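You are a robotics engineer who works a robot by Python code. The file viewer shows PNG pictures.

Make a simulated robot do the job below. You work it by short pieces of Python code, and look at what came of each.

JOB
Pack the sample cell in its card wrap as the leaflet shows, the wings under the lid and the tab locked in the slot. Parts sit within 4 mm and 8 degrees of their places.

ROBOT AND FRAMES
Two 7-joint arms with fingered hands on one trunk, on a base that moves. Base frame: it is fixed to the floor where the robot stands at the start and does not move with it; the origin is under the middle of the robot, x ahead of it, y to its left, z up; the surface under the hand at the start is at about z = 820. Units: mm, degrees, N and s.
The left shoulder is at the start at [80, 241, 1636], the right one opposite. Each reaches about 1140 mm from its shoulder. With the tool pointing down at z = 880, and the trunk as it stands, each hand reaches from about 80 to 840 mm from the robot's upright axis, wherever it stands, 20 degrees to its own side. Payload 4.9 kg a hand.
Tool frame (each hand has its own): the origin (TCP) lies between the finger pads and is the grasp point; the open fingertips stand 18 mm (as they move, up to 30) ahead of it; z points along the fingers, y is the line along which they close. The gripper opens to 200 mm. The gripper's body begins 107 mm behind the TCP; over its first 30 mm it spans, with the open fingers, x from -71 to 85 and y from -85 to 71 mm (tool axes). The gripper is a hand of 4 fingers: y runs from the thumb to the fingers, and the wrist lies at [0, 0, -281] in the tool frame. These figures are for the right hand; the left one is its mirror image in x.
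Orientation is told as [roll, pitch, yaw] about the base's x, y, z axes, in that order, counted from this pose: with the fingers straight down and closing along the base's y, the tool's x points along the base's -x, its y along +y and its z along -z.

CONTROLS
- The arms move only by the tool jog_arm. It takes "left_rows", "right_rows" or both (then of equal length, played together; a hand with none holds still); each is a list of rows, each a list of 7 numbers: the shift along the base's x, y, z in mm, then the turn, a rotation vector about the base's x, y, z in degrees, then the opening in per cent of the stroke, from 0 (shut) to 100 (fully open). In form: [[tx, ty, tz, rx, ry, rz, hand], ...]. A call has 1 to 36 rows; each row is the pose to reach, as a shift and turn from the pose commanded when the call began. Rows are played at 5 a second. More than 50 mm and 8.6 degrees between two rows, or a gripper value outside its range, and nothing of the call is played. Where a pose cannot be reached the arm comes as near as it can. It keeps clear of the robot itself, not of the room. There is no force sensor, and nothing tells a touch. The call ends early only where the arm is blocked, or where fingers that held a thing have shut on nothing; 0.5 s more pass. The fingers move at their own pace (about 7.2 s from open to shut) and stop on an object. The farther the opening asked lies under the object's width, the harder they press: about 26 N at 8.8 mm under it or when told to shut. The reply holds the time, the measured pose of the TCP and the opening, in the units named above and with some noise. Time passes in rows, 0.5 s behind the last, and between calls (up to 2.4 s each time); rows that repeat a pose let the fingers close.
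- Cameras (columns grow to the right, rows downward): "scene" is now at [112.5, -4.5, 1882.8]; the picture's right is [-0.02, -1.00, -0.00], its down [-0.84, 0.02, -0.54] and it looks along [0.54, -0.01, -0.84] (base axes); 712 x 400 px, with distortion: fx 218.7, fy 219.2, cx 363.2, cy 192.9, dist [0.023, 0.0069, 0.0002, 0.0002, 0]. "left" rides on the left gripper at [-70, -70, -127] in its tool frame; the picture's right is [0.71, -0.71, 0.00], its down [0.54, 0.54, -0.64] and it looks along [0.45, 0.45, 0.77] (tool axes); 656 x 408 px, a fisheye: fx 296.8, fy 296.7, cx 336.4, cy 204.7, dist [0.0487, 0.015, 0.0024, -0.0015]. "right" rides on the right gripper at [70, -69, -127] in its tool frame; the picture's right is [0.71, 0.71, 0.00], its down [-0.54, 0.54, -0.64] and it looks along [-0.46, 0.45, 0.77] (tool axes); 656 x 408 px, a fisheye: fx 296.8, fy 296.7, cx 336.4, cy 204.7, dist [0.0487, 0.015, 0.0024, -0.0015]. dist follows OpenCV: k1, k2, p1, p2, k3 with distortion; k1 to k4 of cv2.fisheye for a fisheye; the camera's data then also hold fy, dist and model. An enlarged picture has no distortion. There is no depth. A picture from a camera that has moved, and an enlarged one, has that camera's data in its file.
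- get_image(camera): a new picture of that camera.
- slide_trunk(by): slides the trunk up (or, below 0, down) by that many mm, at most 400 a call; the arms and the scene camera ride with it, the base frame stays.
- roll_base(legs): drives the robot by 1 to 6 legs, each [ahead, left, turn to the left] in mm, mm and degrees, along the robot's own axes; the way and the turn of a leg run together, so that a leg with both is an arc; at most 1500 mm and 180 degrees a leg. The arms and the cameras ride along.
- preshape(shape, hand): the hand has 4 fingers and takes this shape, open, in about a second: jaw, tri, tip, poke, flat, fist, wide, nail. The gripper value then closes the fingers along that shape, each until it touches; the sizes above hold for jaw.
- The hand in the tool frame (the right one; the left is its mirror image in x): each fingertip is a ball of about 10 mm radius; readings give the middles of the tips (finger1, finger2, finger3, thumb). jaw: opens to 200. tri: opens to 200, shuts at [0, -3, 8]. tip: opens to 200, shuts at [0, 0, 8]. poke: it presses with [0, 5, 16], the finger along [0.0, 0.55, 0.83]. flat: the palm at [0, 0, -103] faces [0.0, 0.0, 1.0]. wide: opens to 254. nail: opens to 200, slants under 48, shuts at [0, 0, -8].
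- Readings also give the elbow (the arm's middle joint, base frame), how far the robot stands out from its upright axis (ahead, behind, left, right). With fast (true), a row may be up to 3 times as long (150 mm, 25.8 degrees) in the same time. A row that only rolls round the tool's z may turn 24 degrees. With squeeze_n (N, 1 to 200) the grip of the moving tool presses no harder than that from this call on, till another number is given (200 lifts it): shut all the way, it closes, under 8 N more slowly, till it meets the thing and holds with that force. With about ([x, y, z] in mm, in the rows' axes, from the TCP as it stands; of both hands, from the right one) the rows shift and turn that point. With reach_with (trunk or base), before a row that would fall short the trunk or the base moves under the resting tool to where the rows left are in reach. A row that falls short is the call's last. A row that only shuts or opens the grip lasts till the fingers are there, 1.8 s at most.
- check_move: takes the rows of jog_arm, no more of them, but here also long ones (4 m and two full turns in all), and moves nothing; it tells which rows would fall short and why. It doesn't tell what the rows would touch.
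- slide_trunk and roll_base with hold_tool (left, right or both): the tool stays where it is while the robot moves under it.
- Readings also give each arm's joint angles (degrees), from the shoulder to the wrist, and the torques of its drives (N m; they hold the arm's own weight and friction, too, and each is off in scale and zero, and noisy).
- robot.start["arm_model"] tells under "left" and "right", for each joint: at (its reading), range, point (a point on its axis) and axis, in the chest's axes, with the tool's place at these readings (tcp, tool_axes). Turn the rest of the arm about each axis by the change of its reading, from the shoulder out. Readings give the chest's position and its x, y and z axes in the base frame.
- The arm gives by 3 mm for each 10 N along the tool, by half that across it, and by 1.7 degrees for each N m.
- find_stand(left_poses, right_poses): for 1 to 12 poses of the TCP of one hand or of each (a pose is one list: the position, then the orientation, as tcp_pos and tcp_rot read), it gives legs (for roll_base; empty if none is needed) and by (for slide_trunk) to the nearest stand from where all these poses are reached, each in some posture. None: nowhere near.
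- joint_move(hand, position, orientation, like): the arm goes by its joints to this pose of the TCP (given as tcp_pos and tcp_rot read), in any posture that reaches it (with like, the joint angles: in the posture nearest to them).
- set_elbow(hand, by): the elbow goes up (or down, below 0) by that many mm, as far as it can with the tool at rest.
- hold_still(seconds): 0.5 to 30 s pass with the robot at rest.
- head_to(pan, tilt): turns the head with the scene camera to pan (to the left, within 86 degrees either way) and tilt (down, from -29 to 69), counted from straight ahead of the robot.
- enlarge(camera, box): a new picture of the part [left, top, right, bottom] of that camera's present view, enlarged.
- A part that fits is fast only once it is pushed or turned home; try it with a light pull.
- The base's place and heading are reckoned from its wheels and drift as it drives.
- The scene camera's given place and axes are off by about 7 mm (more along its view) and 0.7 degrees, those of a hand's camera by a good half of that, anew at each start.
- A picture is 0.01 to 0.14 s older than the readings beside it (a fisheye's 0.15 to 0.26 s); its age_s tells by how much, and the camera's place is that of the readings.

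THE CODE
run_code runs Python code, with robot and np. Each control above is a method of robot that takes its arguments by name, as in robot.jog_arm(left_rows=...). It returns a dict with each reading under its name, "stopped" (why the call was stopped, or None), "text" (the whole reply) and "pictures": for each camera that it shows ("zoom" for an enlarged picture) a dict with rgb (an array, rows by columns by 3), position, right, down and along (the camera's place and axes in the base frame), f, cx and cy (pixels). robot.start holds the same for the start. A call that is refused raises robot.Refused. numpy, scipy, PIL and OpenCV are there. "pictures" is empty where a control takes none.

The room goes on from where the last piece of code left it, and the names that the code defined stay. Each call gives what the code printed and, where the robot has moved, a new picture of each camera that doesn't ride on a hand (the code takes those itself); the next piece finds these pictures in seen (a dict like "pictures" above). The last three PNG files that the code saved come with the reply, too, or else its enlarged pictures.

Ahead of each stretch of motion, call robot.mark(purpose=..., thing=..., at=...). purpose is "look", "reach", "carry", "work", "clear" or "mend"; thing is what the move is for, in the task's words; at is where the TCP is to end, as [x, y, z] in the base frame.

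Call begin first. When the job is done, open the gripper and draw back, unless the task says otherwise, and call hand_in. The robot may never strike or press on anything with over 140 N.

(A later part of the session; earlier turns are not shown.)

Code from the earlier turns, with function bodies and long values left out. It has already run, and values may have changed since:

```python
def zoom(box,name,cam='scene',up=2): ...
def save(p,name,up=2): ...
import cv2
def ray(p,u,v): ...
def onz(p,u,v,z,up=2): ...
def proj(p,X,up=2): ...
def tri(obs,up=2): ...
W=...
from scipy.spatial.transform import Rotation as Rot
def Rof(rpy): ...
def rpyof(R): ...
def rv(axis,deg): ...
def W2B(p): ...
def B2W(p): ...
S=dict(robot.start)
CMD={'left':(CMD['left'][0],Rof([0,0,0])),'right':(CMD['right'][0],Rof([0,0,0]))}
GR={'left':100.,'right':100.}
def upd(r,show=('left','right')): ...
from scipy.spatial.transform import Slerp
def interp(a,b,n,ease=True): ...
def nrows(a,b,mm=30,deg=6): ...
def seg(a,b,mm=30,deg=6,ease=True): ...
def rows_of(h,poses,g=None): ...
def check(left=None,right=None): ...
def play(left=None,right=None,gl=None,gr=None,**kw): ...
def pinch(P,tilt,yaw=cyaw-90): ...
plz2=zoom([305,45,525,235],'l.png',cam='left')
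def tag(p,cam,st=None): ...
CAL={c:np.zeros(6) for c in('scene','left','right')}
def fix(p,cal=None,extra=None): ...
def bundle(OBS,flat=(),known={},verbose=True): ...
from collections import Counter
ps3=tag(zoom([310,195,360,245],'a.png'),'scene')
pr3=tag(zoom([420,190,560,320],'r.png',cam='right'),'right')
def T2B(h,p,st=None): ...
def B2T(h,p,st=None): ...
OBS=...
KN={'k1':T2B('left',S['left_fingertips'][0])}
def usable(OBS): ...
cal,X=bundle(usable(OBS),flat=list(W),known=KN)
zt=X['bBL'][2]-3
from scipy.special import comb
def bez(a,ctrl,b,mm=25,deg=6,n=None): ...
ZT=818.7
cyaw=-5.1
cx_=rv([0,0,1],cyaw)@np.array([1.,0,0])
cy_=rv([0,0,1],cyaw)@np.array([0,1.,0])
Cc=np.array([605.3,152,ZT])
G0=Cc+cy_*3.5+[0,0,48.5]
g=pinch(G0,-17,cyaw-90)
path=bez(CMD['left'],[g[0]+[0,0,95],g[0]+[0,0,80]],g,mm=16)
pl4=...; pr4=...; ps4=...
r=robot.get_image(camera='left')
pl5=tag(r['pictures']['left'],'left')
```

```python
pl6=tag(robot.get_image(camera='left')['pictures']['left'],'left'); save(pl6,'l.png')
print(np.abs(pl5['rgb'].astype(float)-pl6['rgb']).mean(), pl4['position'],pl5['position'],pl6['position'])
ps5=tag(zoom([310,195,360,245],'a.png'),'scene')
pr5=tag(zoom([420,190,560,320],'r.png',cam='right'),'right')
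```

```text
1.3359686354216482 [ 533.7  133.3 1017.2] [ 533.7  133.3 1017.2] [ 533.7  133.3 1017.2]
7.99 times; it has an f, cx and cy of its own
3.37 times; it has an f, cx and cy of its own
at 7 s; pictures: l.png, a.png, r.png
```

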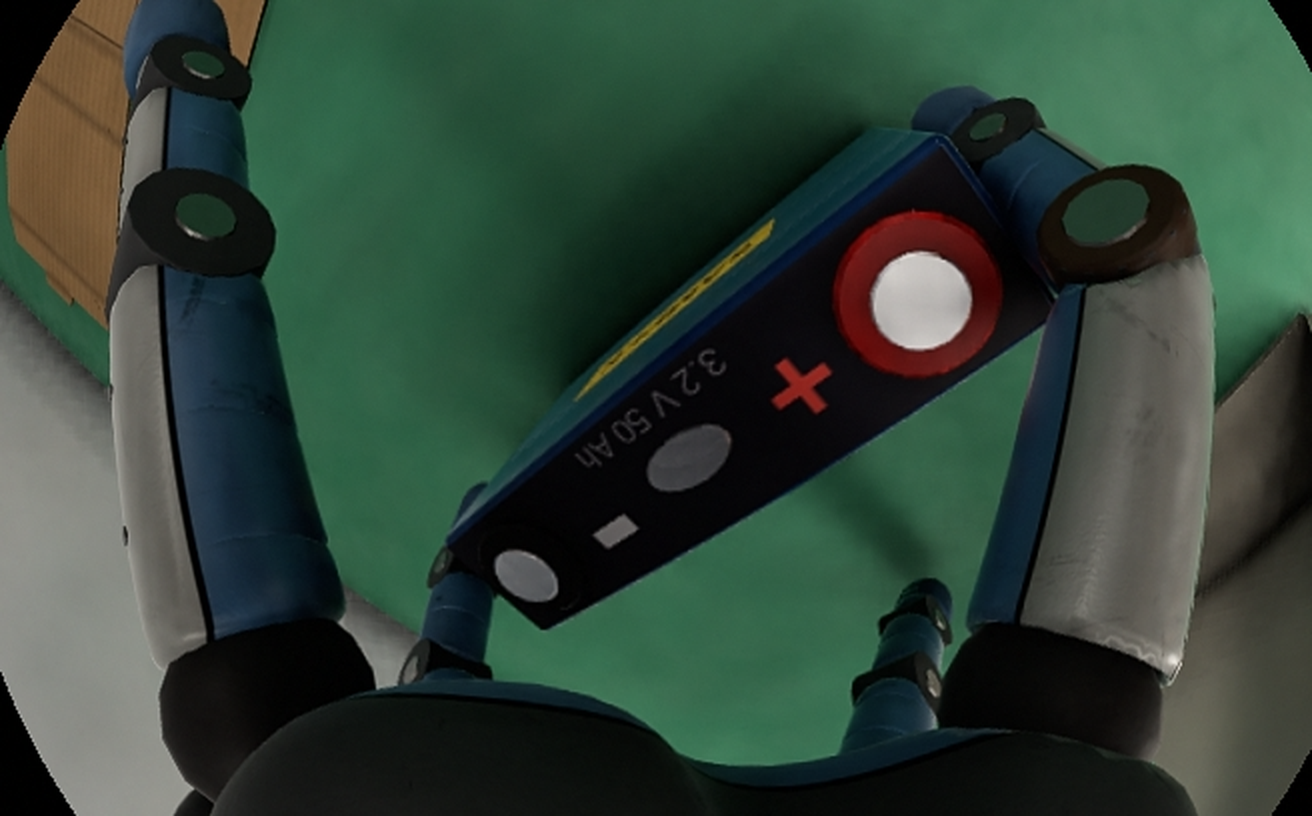

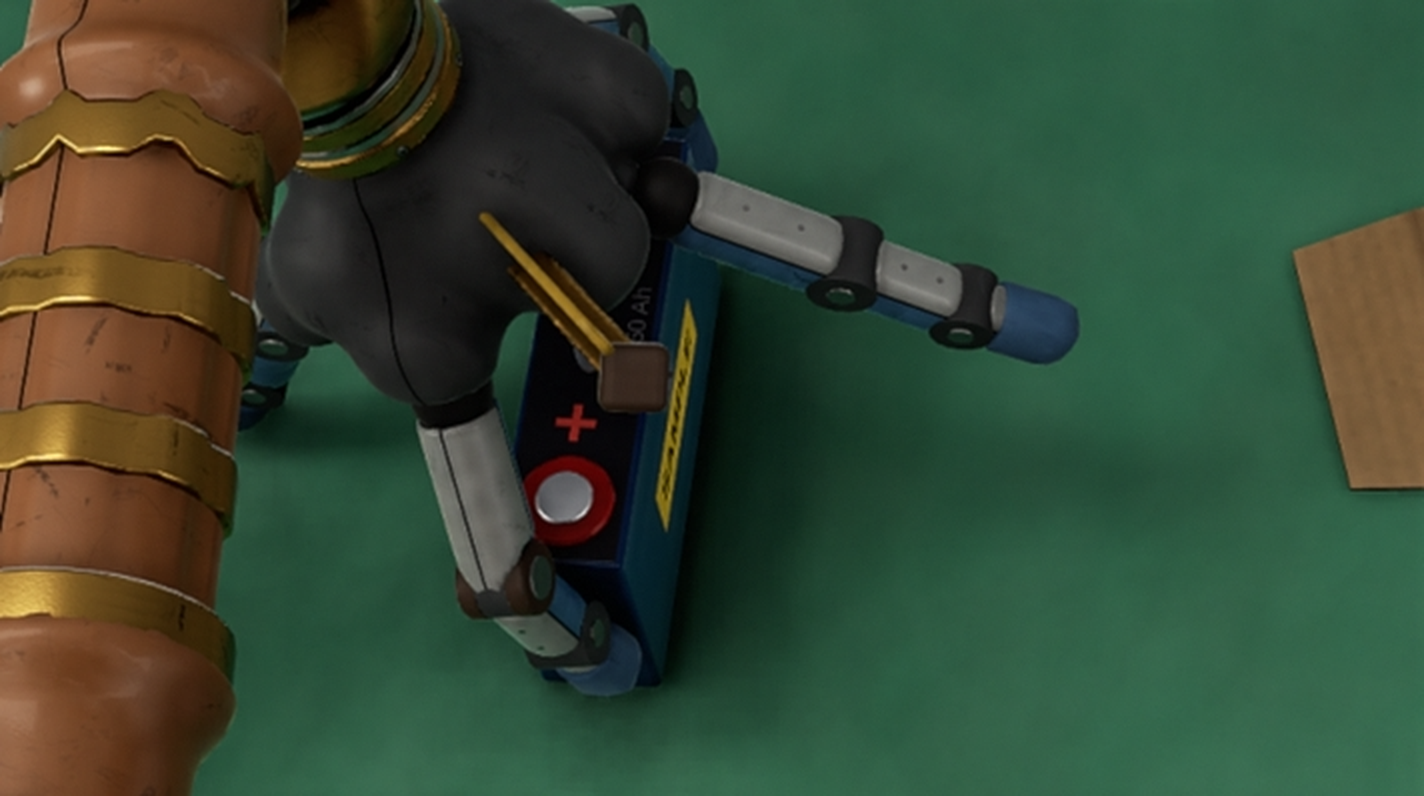

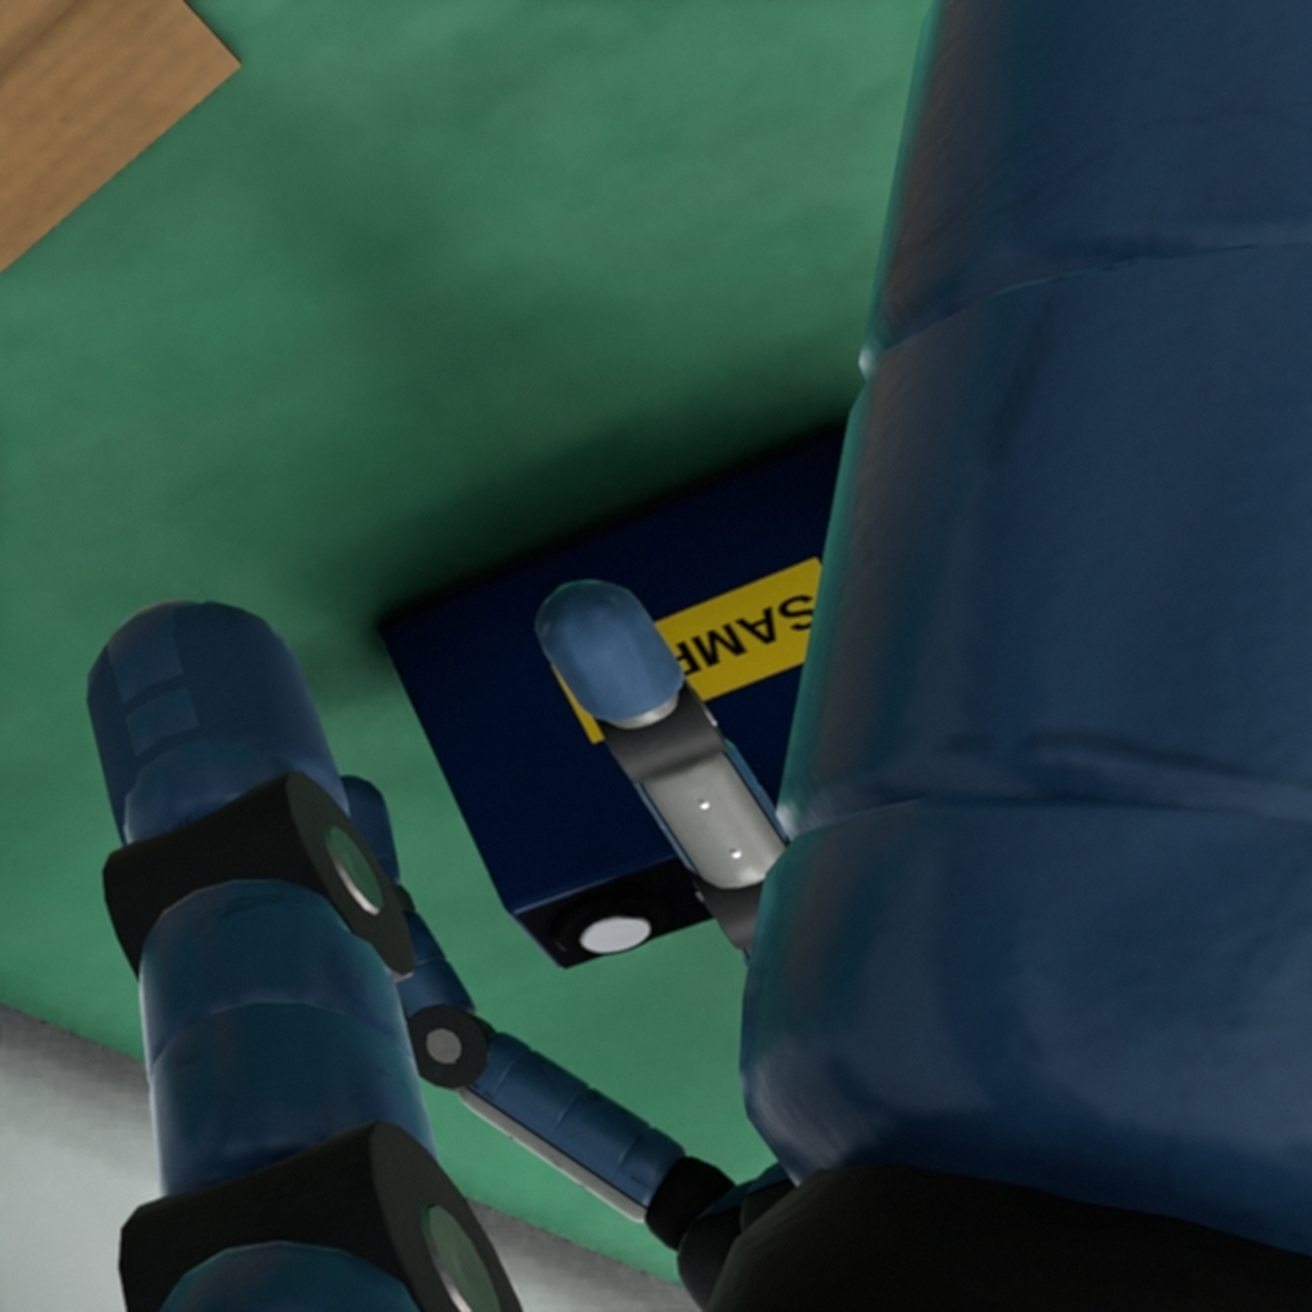

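```python
Cc=np.array([595.4,166.6,ZT])
G0=Cc+cy_*3.5+[0,0,48.]
g=pinch(G0,-17,cyaw-90)
path=bez(CMD['left'],[CMD['left'][0]+[-8,2,0]],g,mm=6)
robot.mark(purpose='reach',thing='sample cell',at=list(g[0]))
play(left=path,gl=83)
pl6=tag(robot.get_image(camera='left')['pictures']['left'],'left'); save(pl6,'l.png')
def blobs(p,thr=150,amin=200):
    g_=p['rgb'].min(2); n,lab,st,ce=cv2.connectedComponentsWithStats((g_>thr).astype('uint8'))
    return [(ce[i]*2+.5,st[i,4]) for i in range(1,n) if st[i,4]>amin]
for c_,ar in blobs(pl6,110): print(c_,ar,onz(fix(pl6),*c_,920))
```

```text
t 8.9 stopped: None
left pos [595.5, 172.2, 875.8] rot [0.0, -17.0, -94.8] w 165.9 err [-0.4 -0.2  1.4]
  tips [[-144.8, -0.3, -11.5], [0.0, 92.4, 8.3], [144.0, 0.7, -9.6], [0.3, -91.9, 7.3]]
  q [-4.7, 8.5, 7.5, 79.9, 15.8, -90.3, -7.8] tau [2.81, 13.01, 3.36, 12.74, 1.23, -0.13, -0.54] elbow [187.1, 234.6, 1203.9]
[128.2 148.7] 560 [625.6  25.3 920. ]
[806.7 293. ] 1689 [543.9 172.1 920. ]
[1191.1  489.5] 2823 [511.7 253.9 920. ]
[ 79.8 593.8] 15305 [966.6  -4.4 920. ]
[1303.  360.] 268 [479.8 245.  920. ]
[156.1 416.8] 354 [705.2  57.4 920. ]
[455.2 565.8] 491 [652.8 162.4 920. ]
[378.3 659.5] 327 [725.1 165.2 920. ]
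at 9 s; pictures: scene, l.png
```

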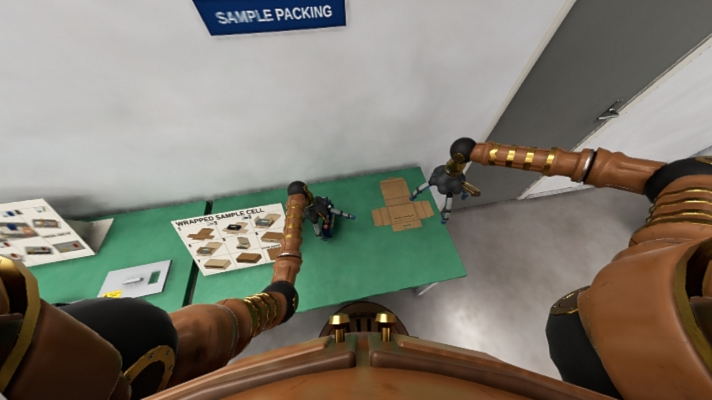

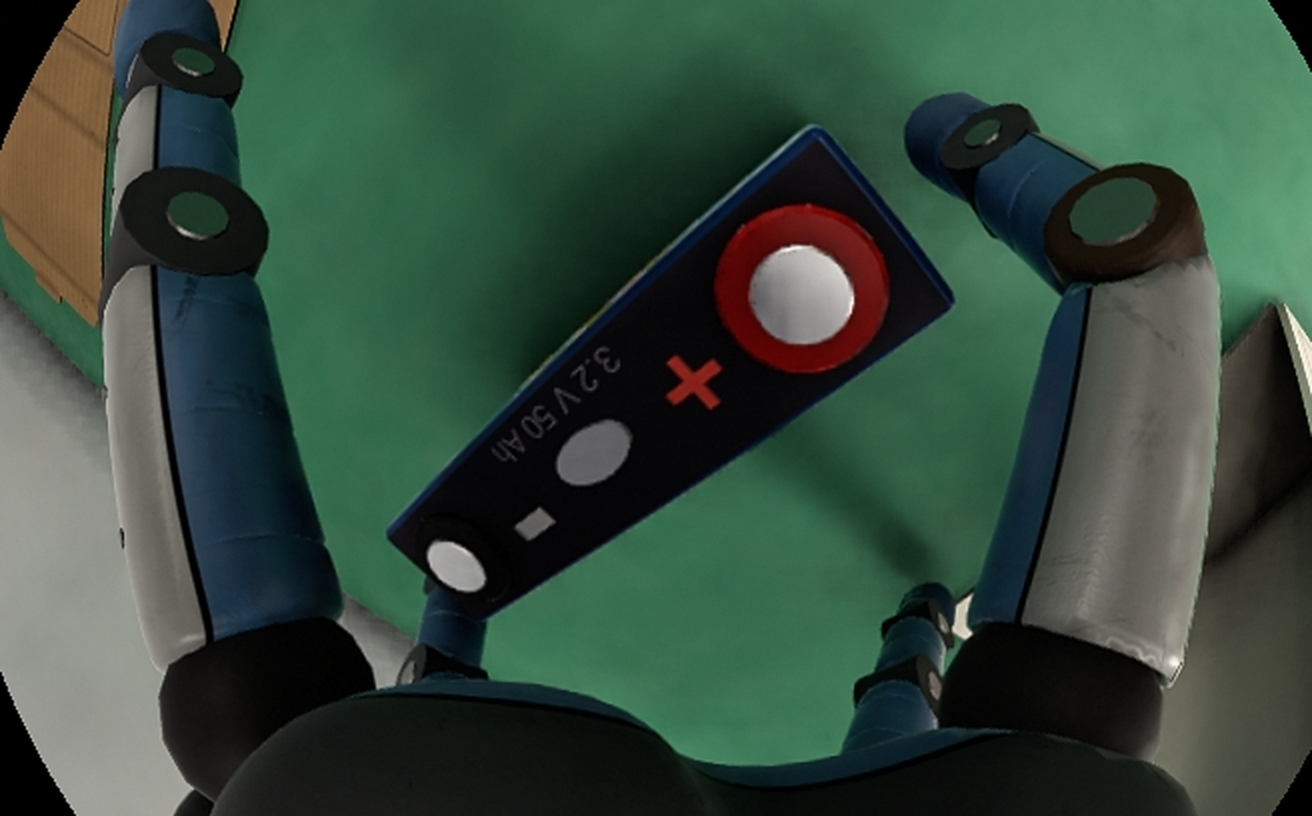

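```python
Cc=np.array([598.3,167.2,ZT])
G0=Cc+cy_*3.5+[0,0,47.]
g=pinch(G0,-17,cyaw-90)
play(left=[g,g,g],gl=[78,66,66],squeeze_n=12)
pl7=tag(robot.get_image(camera='left')['pictures']['left'],'left'); save(pl7,'l.png')
for c_,ar in blobs(pl7,110): print(c_,ar,onz(fix(pl7),*c_,920))
print([T2B('left',t) for t in S['left_fingertips']])
ps7=tag(zoom([300,195,350,245],'a.png'),'scene')
```

```text
t 10.7 stopped: None
left pos [600.4, 175.5, 874.6] rot [0.1, -17.0, -94.8] w 141.5 err [1.6 2.5 1.2]
  tips [[-127.7, -0.2, 1.3], [0.1, 80.0, 8.2], [123.2, 0.1, 4.1], [0.2, -82.1, 9.3]]
  q [-4.6, 8.9, 7.5, 79.2, 15.8, -90.1, -8.0] tau [2.67, 11.55, 3.17, 10.5, 0.93, -1.19, -0.59] elbow [188.8, 239.2, 1199.8]
[813.2 275.2] 2028 [543.1 171.  920. ]
[1185.6  481.5] 1899 [514.  251.6 920. ]
[ 80.7 599.5] 15023 [977.3  -4.1 920. ]
[456.9 559. ] 493 [652.1 161.8 920. ]
[381.5 663.4] 297 [727.9 167.1 920. ]
[array([590. ,  53.4, 910.7]), array([679.9, 166.6, 866.9]), array([610.3, 291.7, 834.7]), array([518.4, 179.8, 865.5])]
7.97 times; it has an f, cx and cy of its own
at 11 s; pictures: scene, l.png, a.png
```

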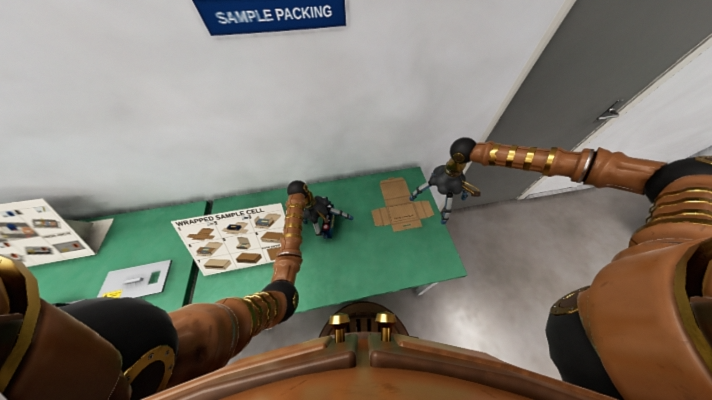

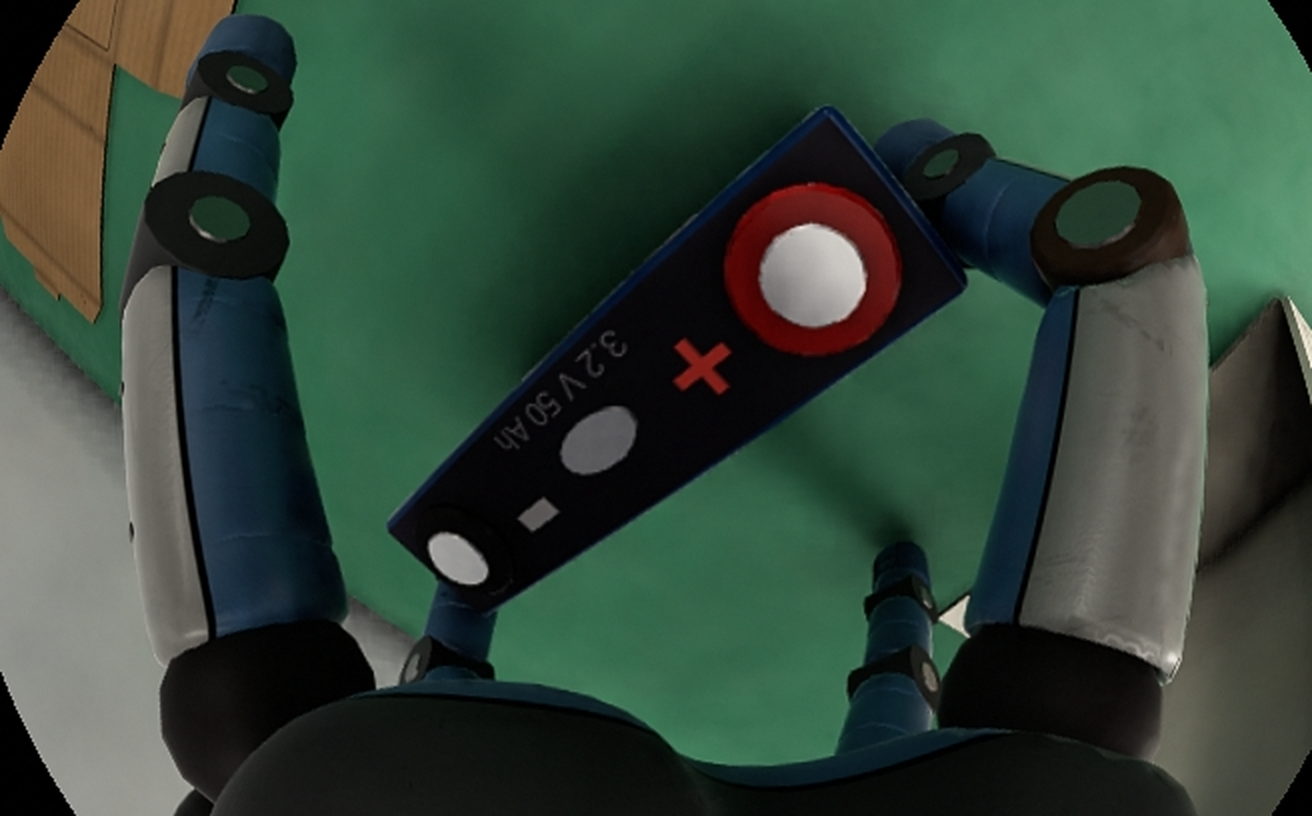

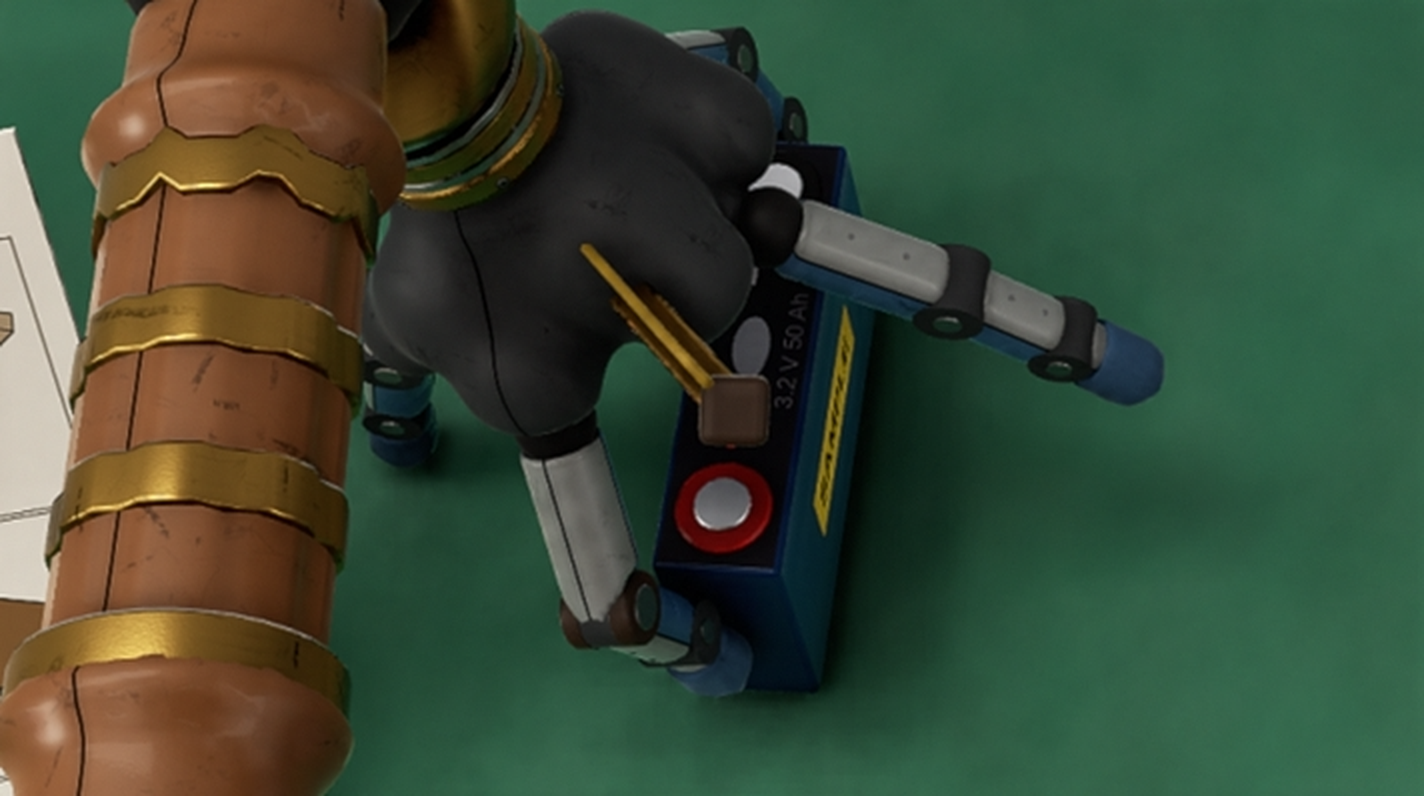

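```python
E=np.array([597.8,166.4,ZT])-cy_*19.3
rel=cy_*26+np.array([0,0,47.5])
def rollpose(a):
    tilt=np.interp(a,[0,32,45,90],[-17,15,15,0])
    P=E+rv(cx_,a)@rel-[0,0,1.8]
    return pinch(P,tilt,cyaw-90)
path=[rollpose(a) for a in (3,8,14,20,26,32,38,44,50)]
robot.mark(purpose='carry',thing='sample cell',at=list(rollpose(90)[0]))
if check(left=path):
    play(left=path)
    pl8=tag(robot.get_image(camera='left')['pictures']['left'],'left'); save(pl8,'l.png')
    ps8=tag(zoom([305,195,355,245],'a.png'),'scene')
```

```text
every row is in reach
left fingertips at the last pose, as now bent (base frame): [[582.0, 3.0, 846.0], [673.0, 121.0, 869.0], [604.0, 247.0, 901.0], [512.0, 136.0, 868.0]]
t 13.0 stopped: None
left pos [593.8, 127.8, 875.4] rot [0.1, 13.3, -95.1] w 142.1 err [-0.4  2.1  0.3]
  tips [[-114.9, 0.2, 6.6], [0.2, 69.4, 8.6], [114.6, 0.0, 6.4], [-0.9, -74.8, 8.2]]
  q [-16.3, 10.4, -3.7, 78.4, -12.2, -91.8, 14.7] tau [2.47, 12.69, 4.28, 12.94, -0.28, -0.6, -0.44] elbow [195.8, 207.9, 1203.4]
7.99 times; it has an f, cx and cy of its own
at 13 s; pictures: scene, l.png, a.png
```

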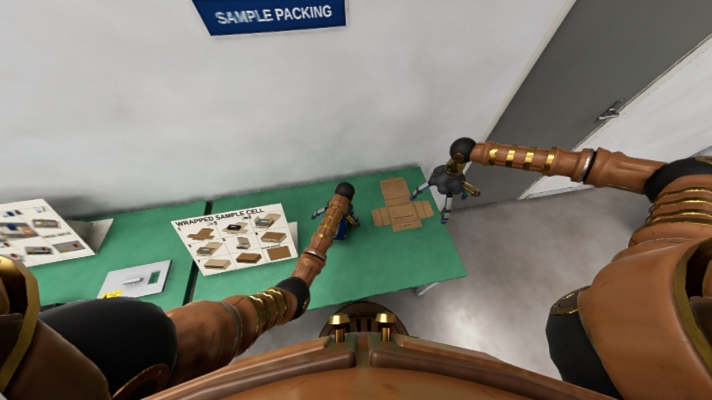

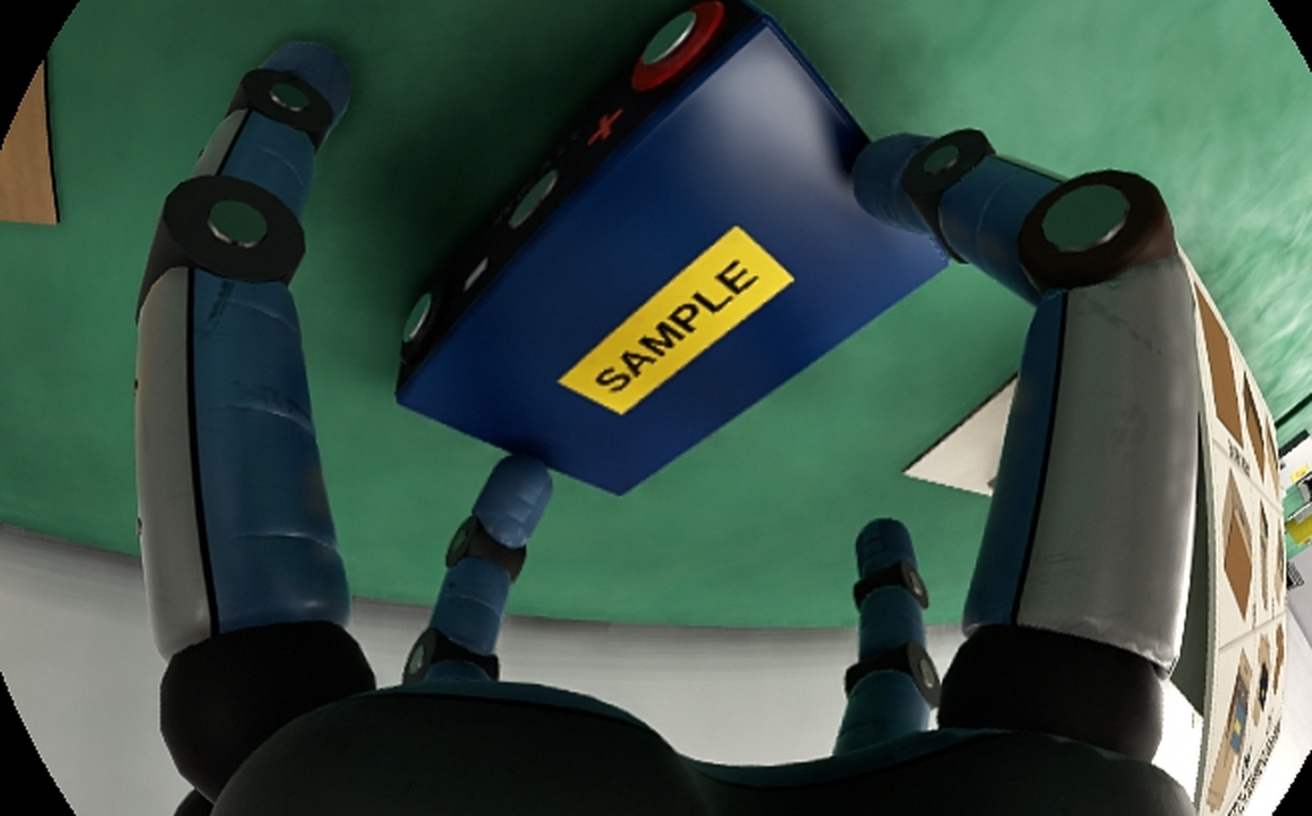

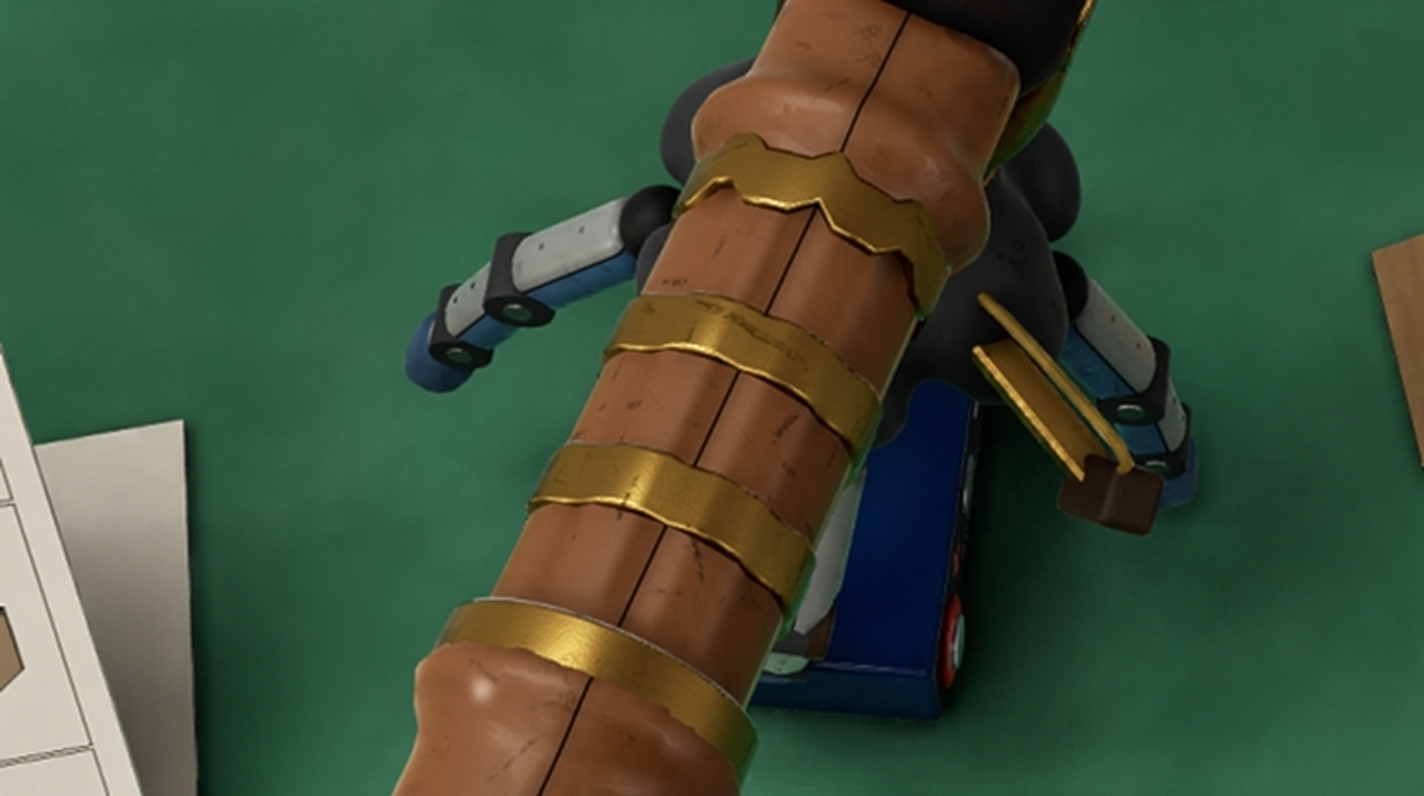

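```python
pl9=tag(robot.get_image(camera='left')['pictures']['left'],'left'); save(pl9,'l.png')
pr9=tag(zoom([400,190,540,320],'r.png',cam='right'),'right')
for uv in ((396,403),(620,496),(950,263),(765,14),(558,381),(621,414),(795,279),(738,225)):
    print(uv,onz(fix(pl8),*uv,ZT+39))
```

```text
3.60 times; it has an f, cx and cy of its own
(396, 403) [661.6  74.4 857.7]
(620, 496) [670.1 169.6 857.7]
(950, 263) [523.  185.  857.7]
(765, 14) [512.8  89.1 857.7]
(558, 381) [627.1 114.  857.7]
(621, 414) [629.7 140.3 857.7]
(795, 279) [557.9 148.1 857.7]
(738, 225) [555.1 121.8 857.7]
at 13 s; pictures: l.png, r.png
```

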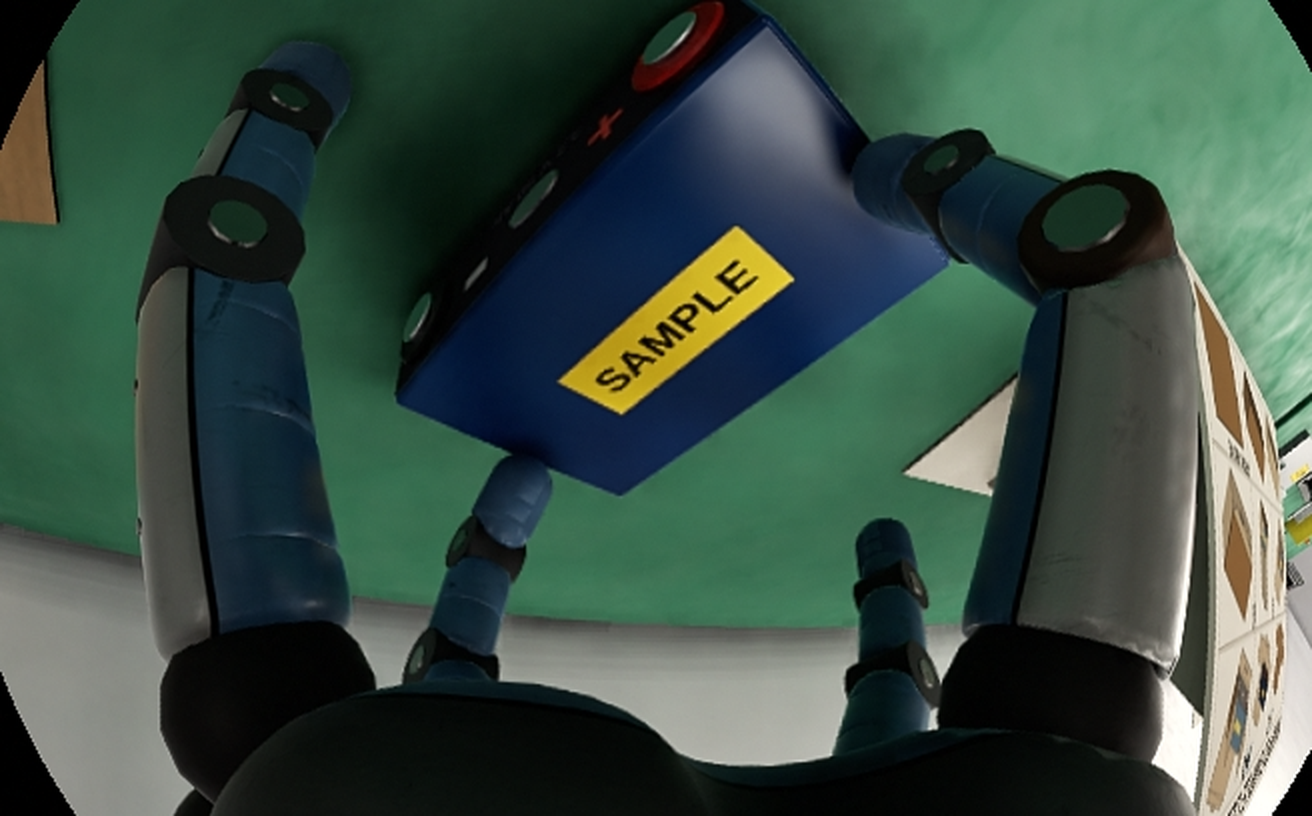

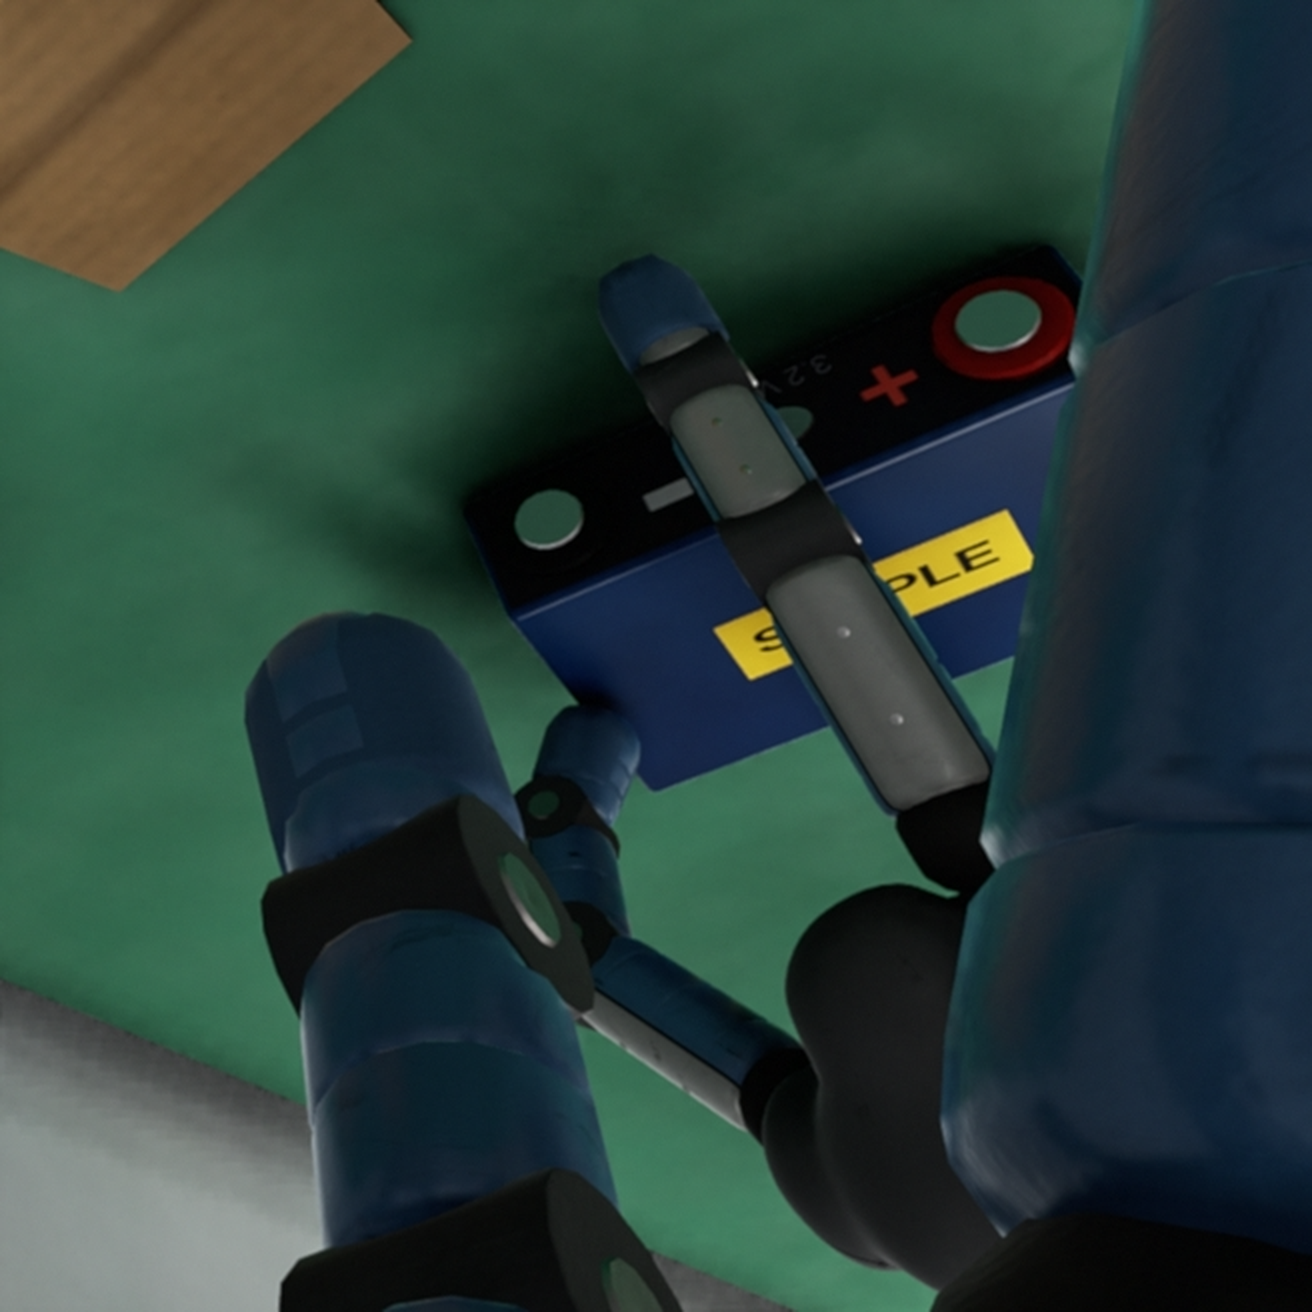

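```python
cyaw=-5.9
cx_=rv([0,0,1],cyaw)@np.array([1.,0,0]); cy_=rv([0,0,1],cyaw)@np.array([0,1.,0])
g=pinch(np.array([591.9,128.5,ZT+18.5]),0,cyaw-90)
robot.mark(purpose='mend',thing='sample cell',at=list(g[0]))
r=robot.preshape(shape='jaw',hand='left'); upd(r,['left']); GR['left']=100
path=seg(CMD['left'],g,mm=7,deg=3.5)
play(left=path,gl=list(np.linspace(98,86,len(path))),squeeze_n=200)
pl10=tag(robot.get_image(camera='left')['pictures']['left'],'left'); save(pl10,'l.png')
```

```text
t 13.9 stopped: None
left pos [593.7, 125.8, 878.1] rot [0.0, 13.3, -95.1] w 195.5 err [-0.5  0.1  3. ]
  tips [[-110.1, -0.2, 8.5], [-0.1, 106.5, 8.8], [109.9, -0.5, 7.2], [-0.1, -107.0, 8.8]]
  q [-16.4, 10.4, -3.7, 78.3, -12.2, -91.9, 14.9] tau [2.44, 14.42, 3.98, 12.27, -0.36, -0.28, -0.45] elbow [195.8, 207.9, 1203.4]
t 15.4 stopped: None
left pos [589.9, 129.7, 846.1] rot [0.0, 0.3, -95.9] w 172.4 err [-2.   1.2  0.9]
  tips [[-88.9, 0.0, 9.6], [-0.2, 90.5, 9.5], [88.9, 0.0, 9.6], [-0.4, -91.1, 9.2]]
  q [-12.5, 8.8, 0.1, 77.0, -0.3, -85.6, 6.5] tau [2.49, 12.59, 3.27, 13.16, 0.18, -0.2, -0.5] elbow [185.4, 214.7, 1201.0]
at 15 s; pictures: scene, l.png
```

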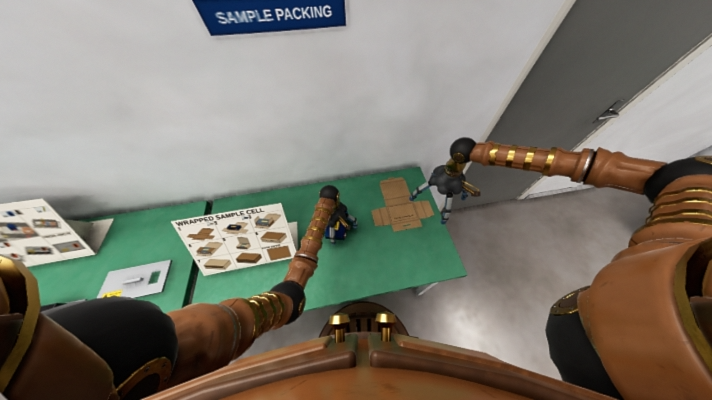

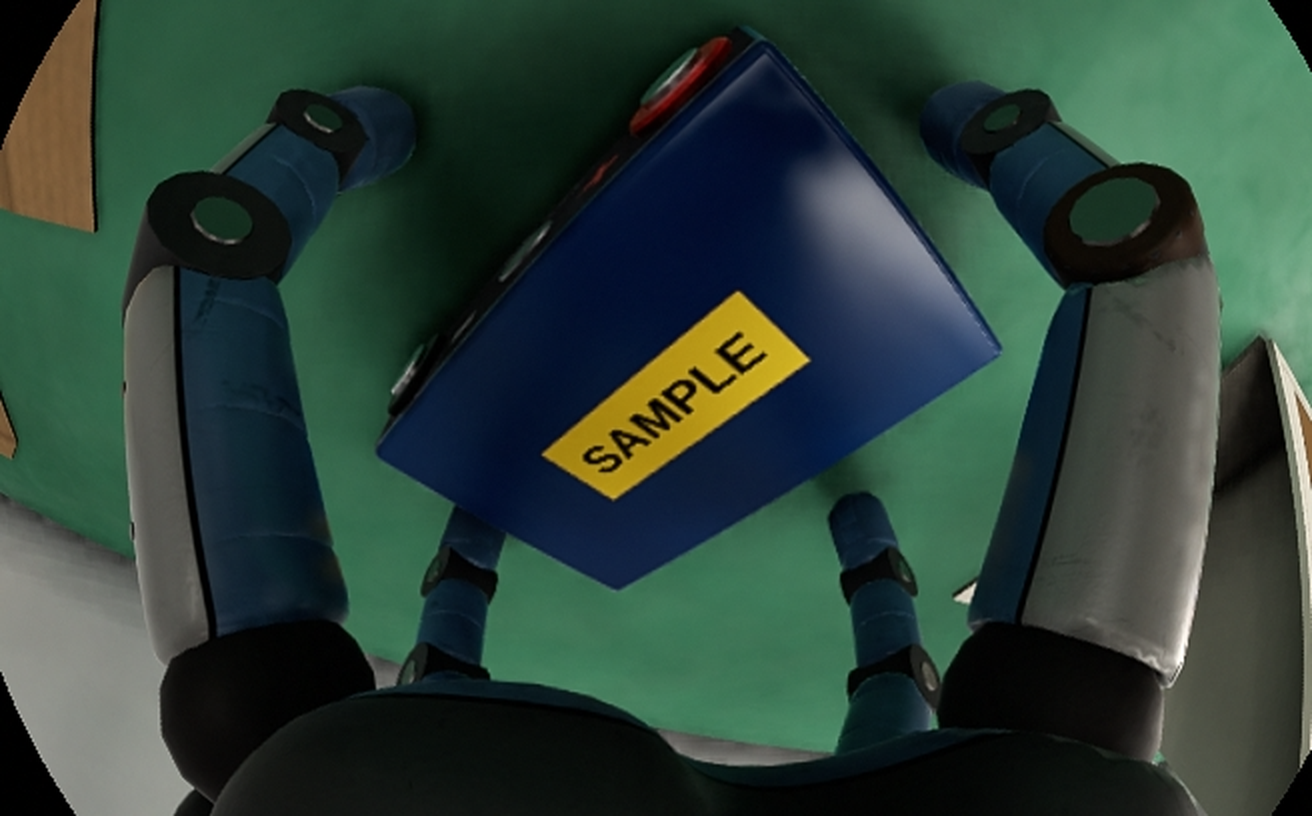

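```python
for uv in ((374,455),(618,591),(1003,352),(765,37),(541,455),(613,500),(811,360),(738,290)):
    print(uv,onz(fix(pl10),*uv,ZT+39))
OBS+=[('m1',pl8,(558,381)),('m2',pl8,(621,414)),('m3',pl8,(795,279)),('m4',pl8,(738,225)),
('m1',pl10,(541,455)),('m2',pl10,(613,500)),('m3',pl10,(811,360)),('m4',pl10,(738,290)),
('m1',pr9,(713,628)),('m2',pr9,(750,681)),('m4',pr9,(1006,509)),('wLb',pl10,(93,232)),('wLb',pl8,(56,223)),('wLb',pr9,(120,293)),('wLf',pr9,(412,41))]
robot.mark(purpose='reach',thing='sample cell',at=list(g[0]))
play(left=[g,g],gl=[40,40])
pl11=tag(robot.get_image(camera='left')['pictures']['left'],'left'); save(pl11,'l.png')
```

```text
(374, 455) [660.1  73.9 857.7]
(618, 591) [669.1 168.9 857.7]
(1003, 352) [523.6 184.5 857.7]
(765, 37) [513.   89.3 857.7]
(541, 455) [626.9 113.3 857.7]
(613, 500) [629.4 139.3 857.7]
(811, 360) [558.4 147.2 857.7]
(738, 290) [555.7 120.9 857.7]
t 17.3 stopped: None
left pos [590.0, 128.5, 846.0] rot [0.0, 0.3, -95.9] w 123.2 err [-1.9  0.   0.8]
  tips [[-55.9, 1.8, 8.2], [-0.3, 79.3, 8.4], [54.8, 0.4, 7.0], [0.4, -80.9, 8.3]]
  q [-12.5, 8.8, 0.1, 77.1, -0.2, -85.6, 6.5] tau [3.07, 14.63, 4.72, 13.96, -0.47, 0.45, -0.41] elbow [186.4, 217.1, 1202.1]
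at 17 s; pictures: scene, l.png
```

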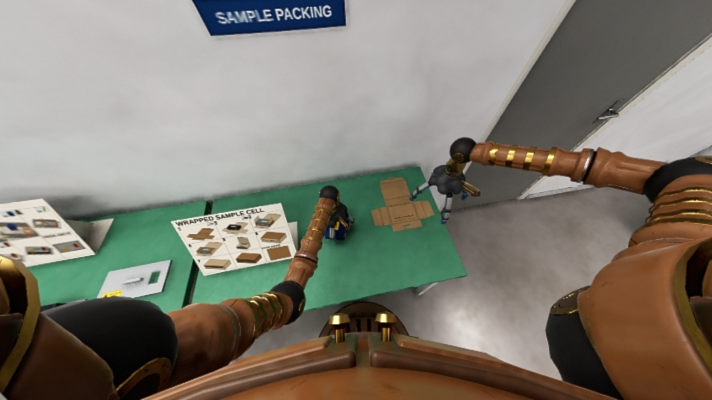

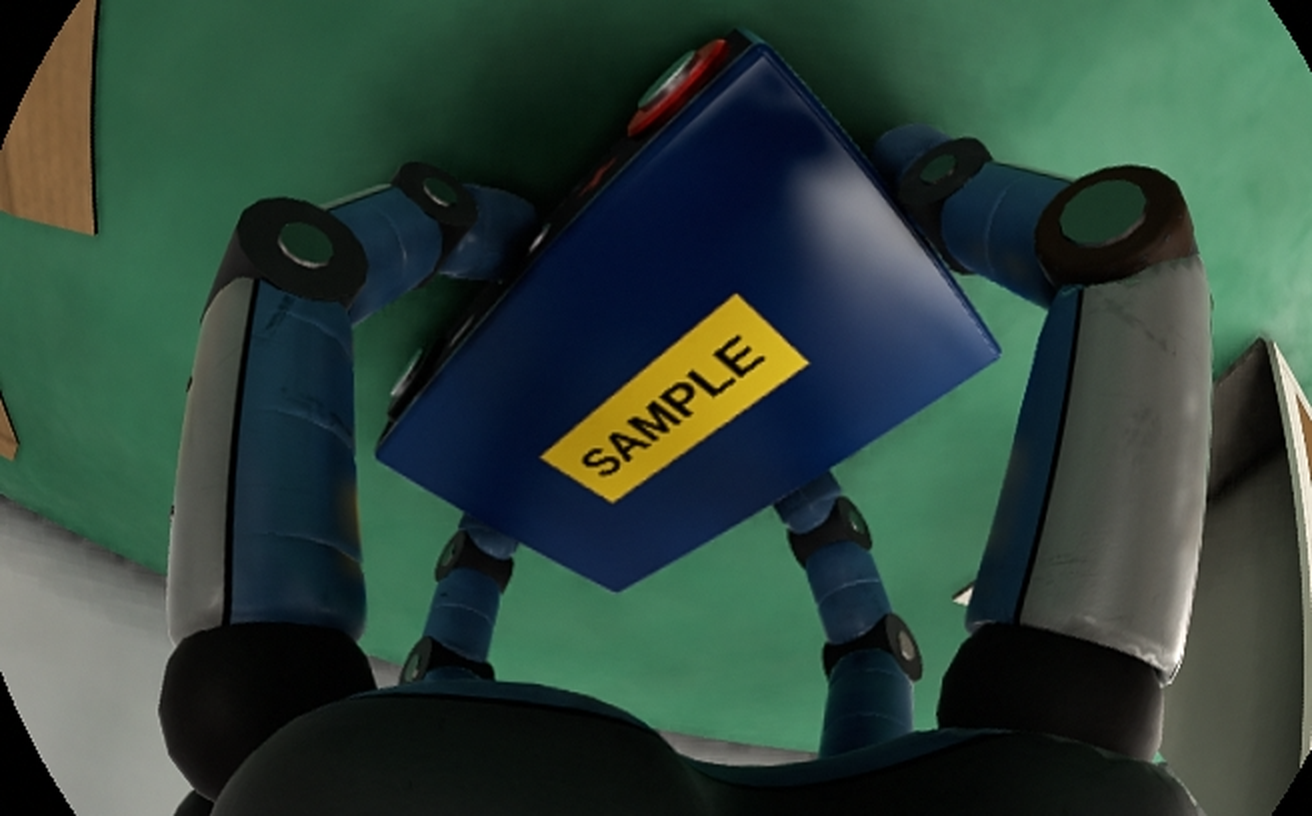

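```python
cal,X=bundle(usable(OBS),flat=list(W),known=KN); CAL.update(cal)
print([ (k,X[k]) for k in ('m1','m2','m3','m4')])
tgt=(np.array([612,-66,915.]),Rof([0,0,-179.9]))
path=bez(CMD['left'],[CMD['left'][0]+[0,0,70],CMD['left'][0]+[0,0,85]],tgt,mm=16)
# keep the turn for after the lift-off
sl=Slerp([0,1],Rot.from_matrix([CMD['left'][1],tgt[1]])); n=len(path)
path=[(p[0],sl(np.clip((i-2)/(n-3),0,1)).as_matrix()) for i,p in enumerate(path)]
robot.mark(purpose='carry',thing='sample cell',at=[660,-225,850])
if check(left=path):
    play(left=path)
    pl12=tag(robot.get_image(camera='left')['pictures']['left'],'left'); save(pl12,'l.png')
    pr12=tag(robot.get_image(camera='right')['pictures']['right'],'right'); save(pr12,'r.png')
```

```text
scene [-2.51  4.34  8.98  0.13  0.09  0.13] sd [3.01 2.91 3.66 0.15 0.17 0.16]
left [ 4.46  0.64  2.14 -0.16 -0.03  0.28] sd [1.09 0.75 0.95 0.11 0.15 0.17]
right [-5.11  6.4   6.54  0.56 -0.07  0.42] sd [1.61 2.23 1.43 0.15 0.11 0.17]
z 822.5587523976084 1.0897743279981116 rms 0.40623317964850614 [('k1', ('scene', 4.7), np.float64(1.9)), ('backL', ('scene', 0.0), np.float64(1.5)), ('lidL', ('scene', 0.0), np.float64(1.1)), ('wLb', ('left', 13.0), np.float64(1.0))]
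[('m1', array([623.4, 111.5, 859.3])), ('m2', array([626. , 137. , 859.6])), ('m3', array([556. , 143.1, 861.5])), ('m4', array([554.1, 119.1, 859.2]))]
every row is in reach
left fingertips at the last pose, as now bent (base frame): [[555.0, -66.0, 908.0], [611.0, -145.0, 908.0], [665.0, -65.0, 909.0], [611.0, 16.0, 908.0]]
t 21.1 stopped: None
left pos [611.1, -64.3, 916.8] rot [-0.1, -0.1, -179.9] w 123.1 err [-0.9  1.7  1.8]
  tips [[-55.9, 1.8, 8.2], [-0.3, 79.3, 8.4], [54.2, 1.2, 6.9], [-0.1, -80.6, 7.9]]
  q [-18.9, 20.8, -16.4, 71.3, 5.6, -91.1, -55.5] tau [1.74, 22.82, 5.18, 17.77, 0.1, -0.22, -0.55] elbow [264.0, 168.3, 1230.0]
at 21 s; pictures: scene, l.png, r.png
```

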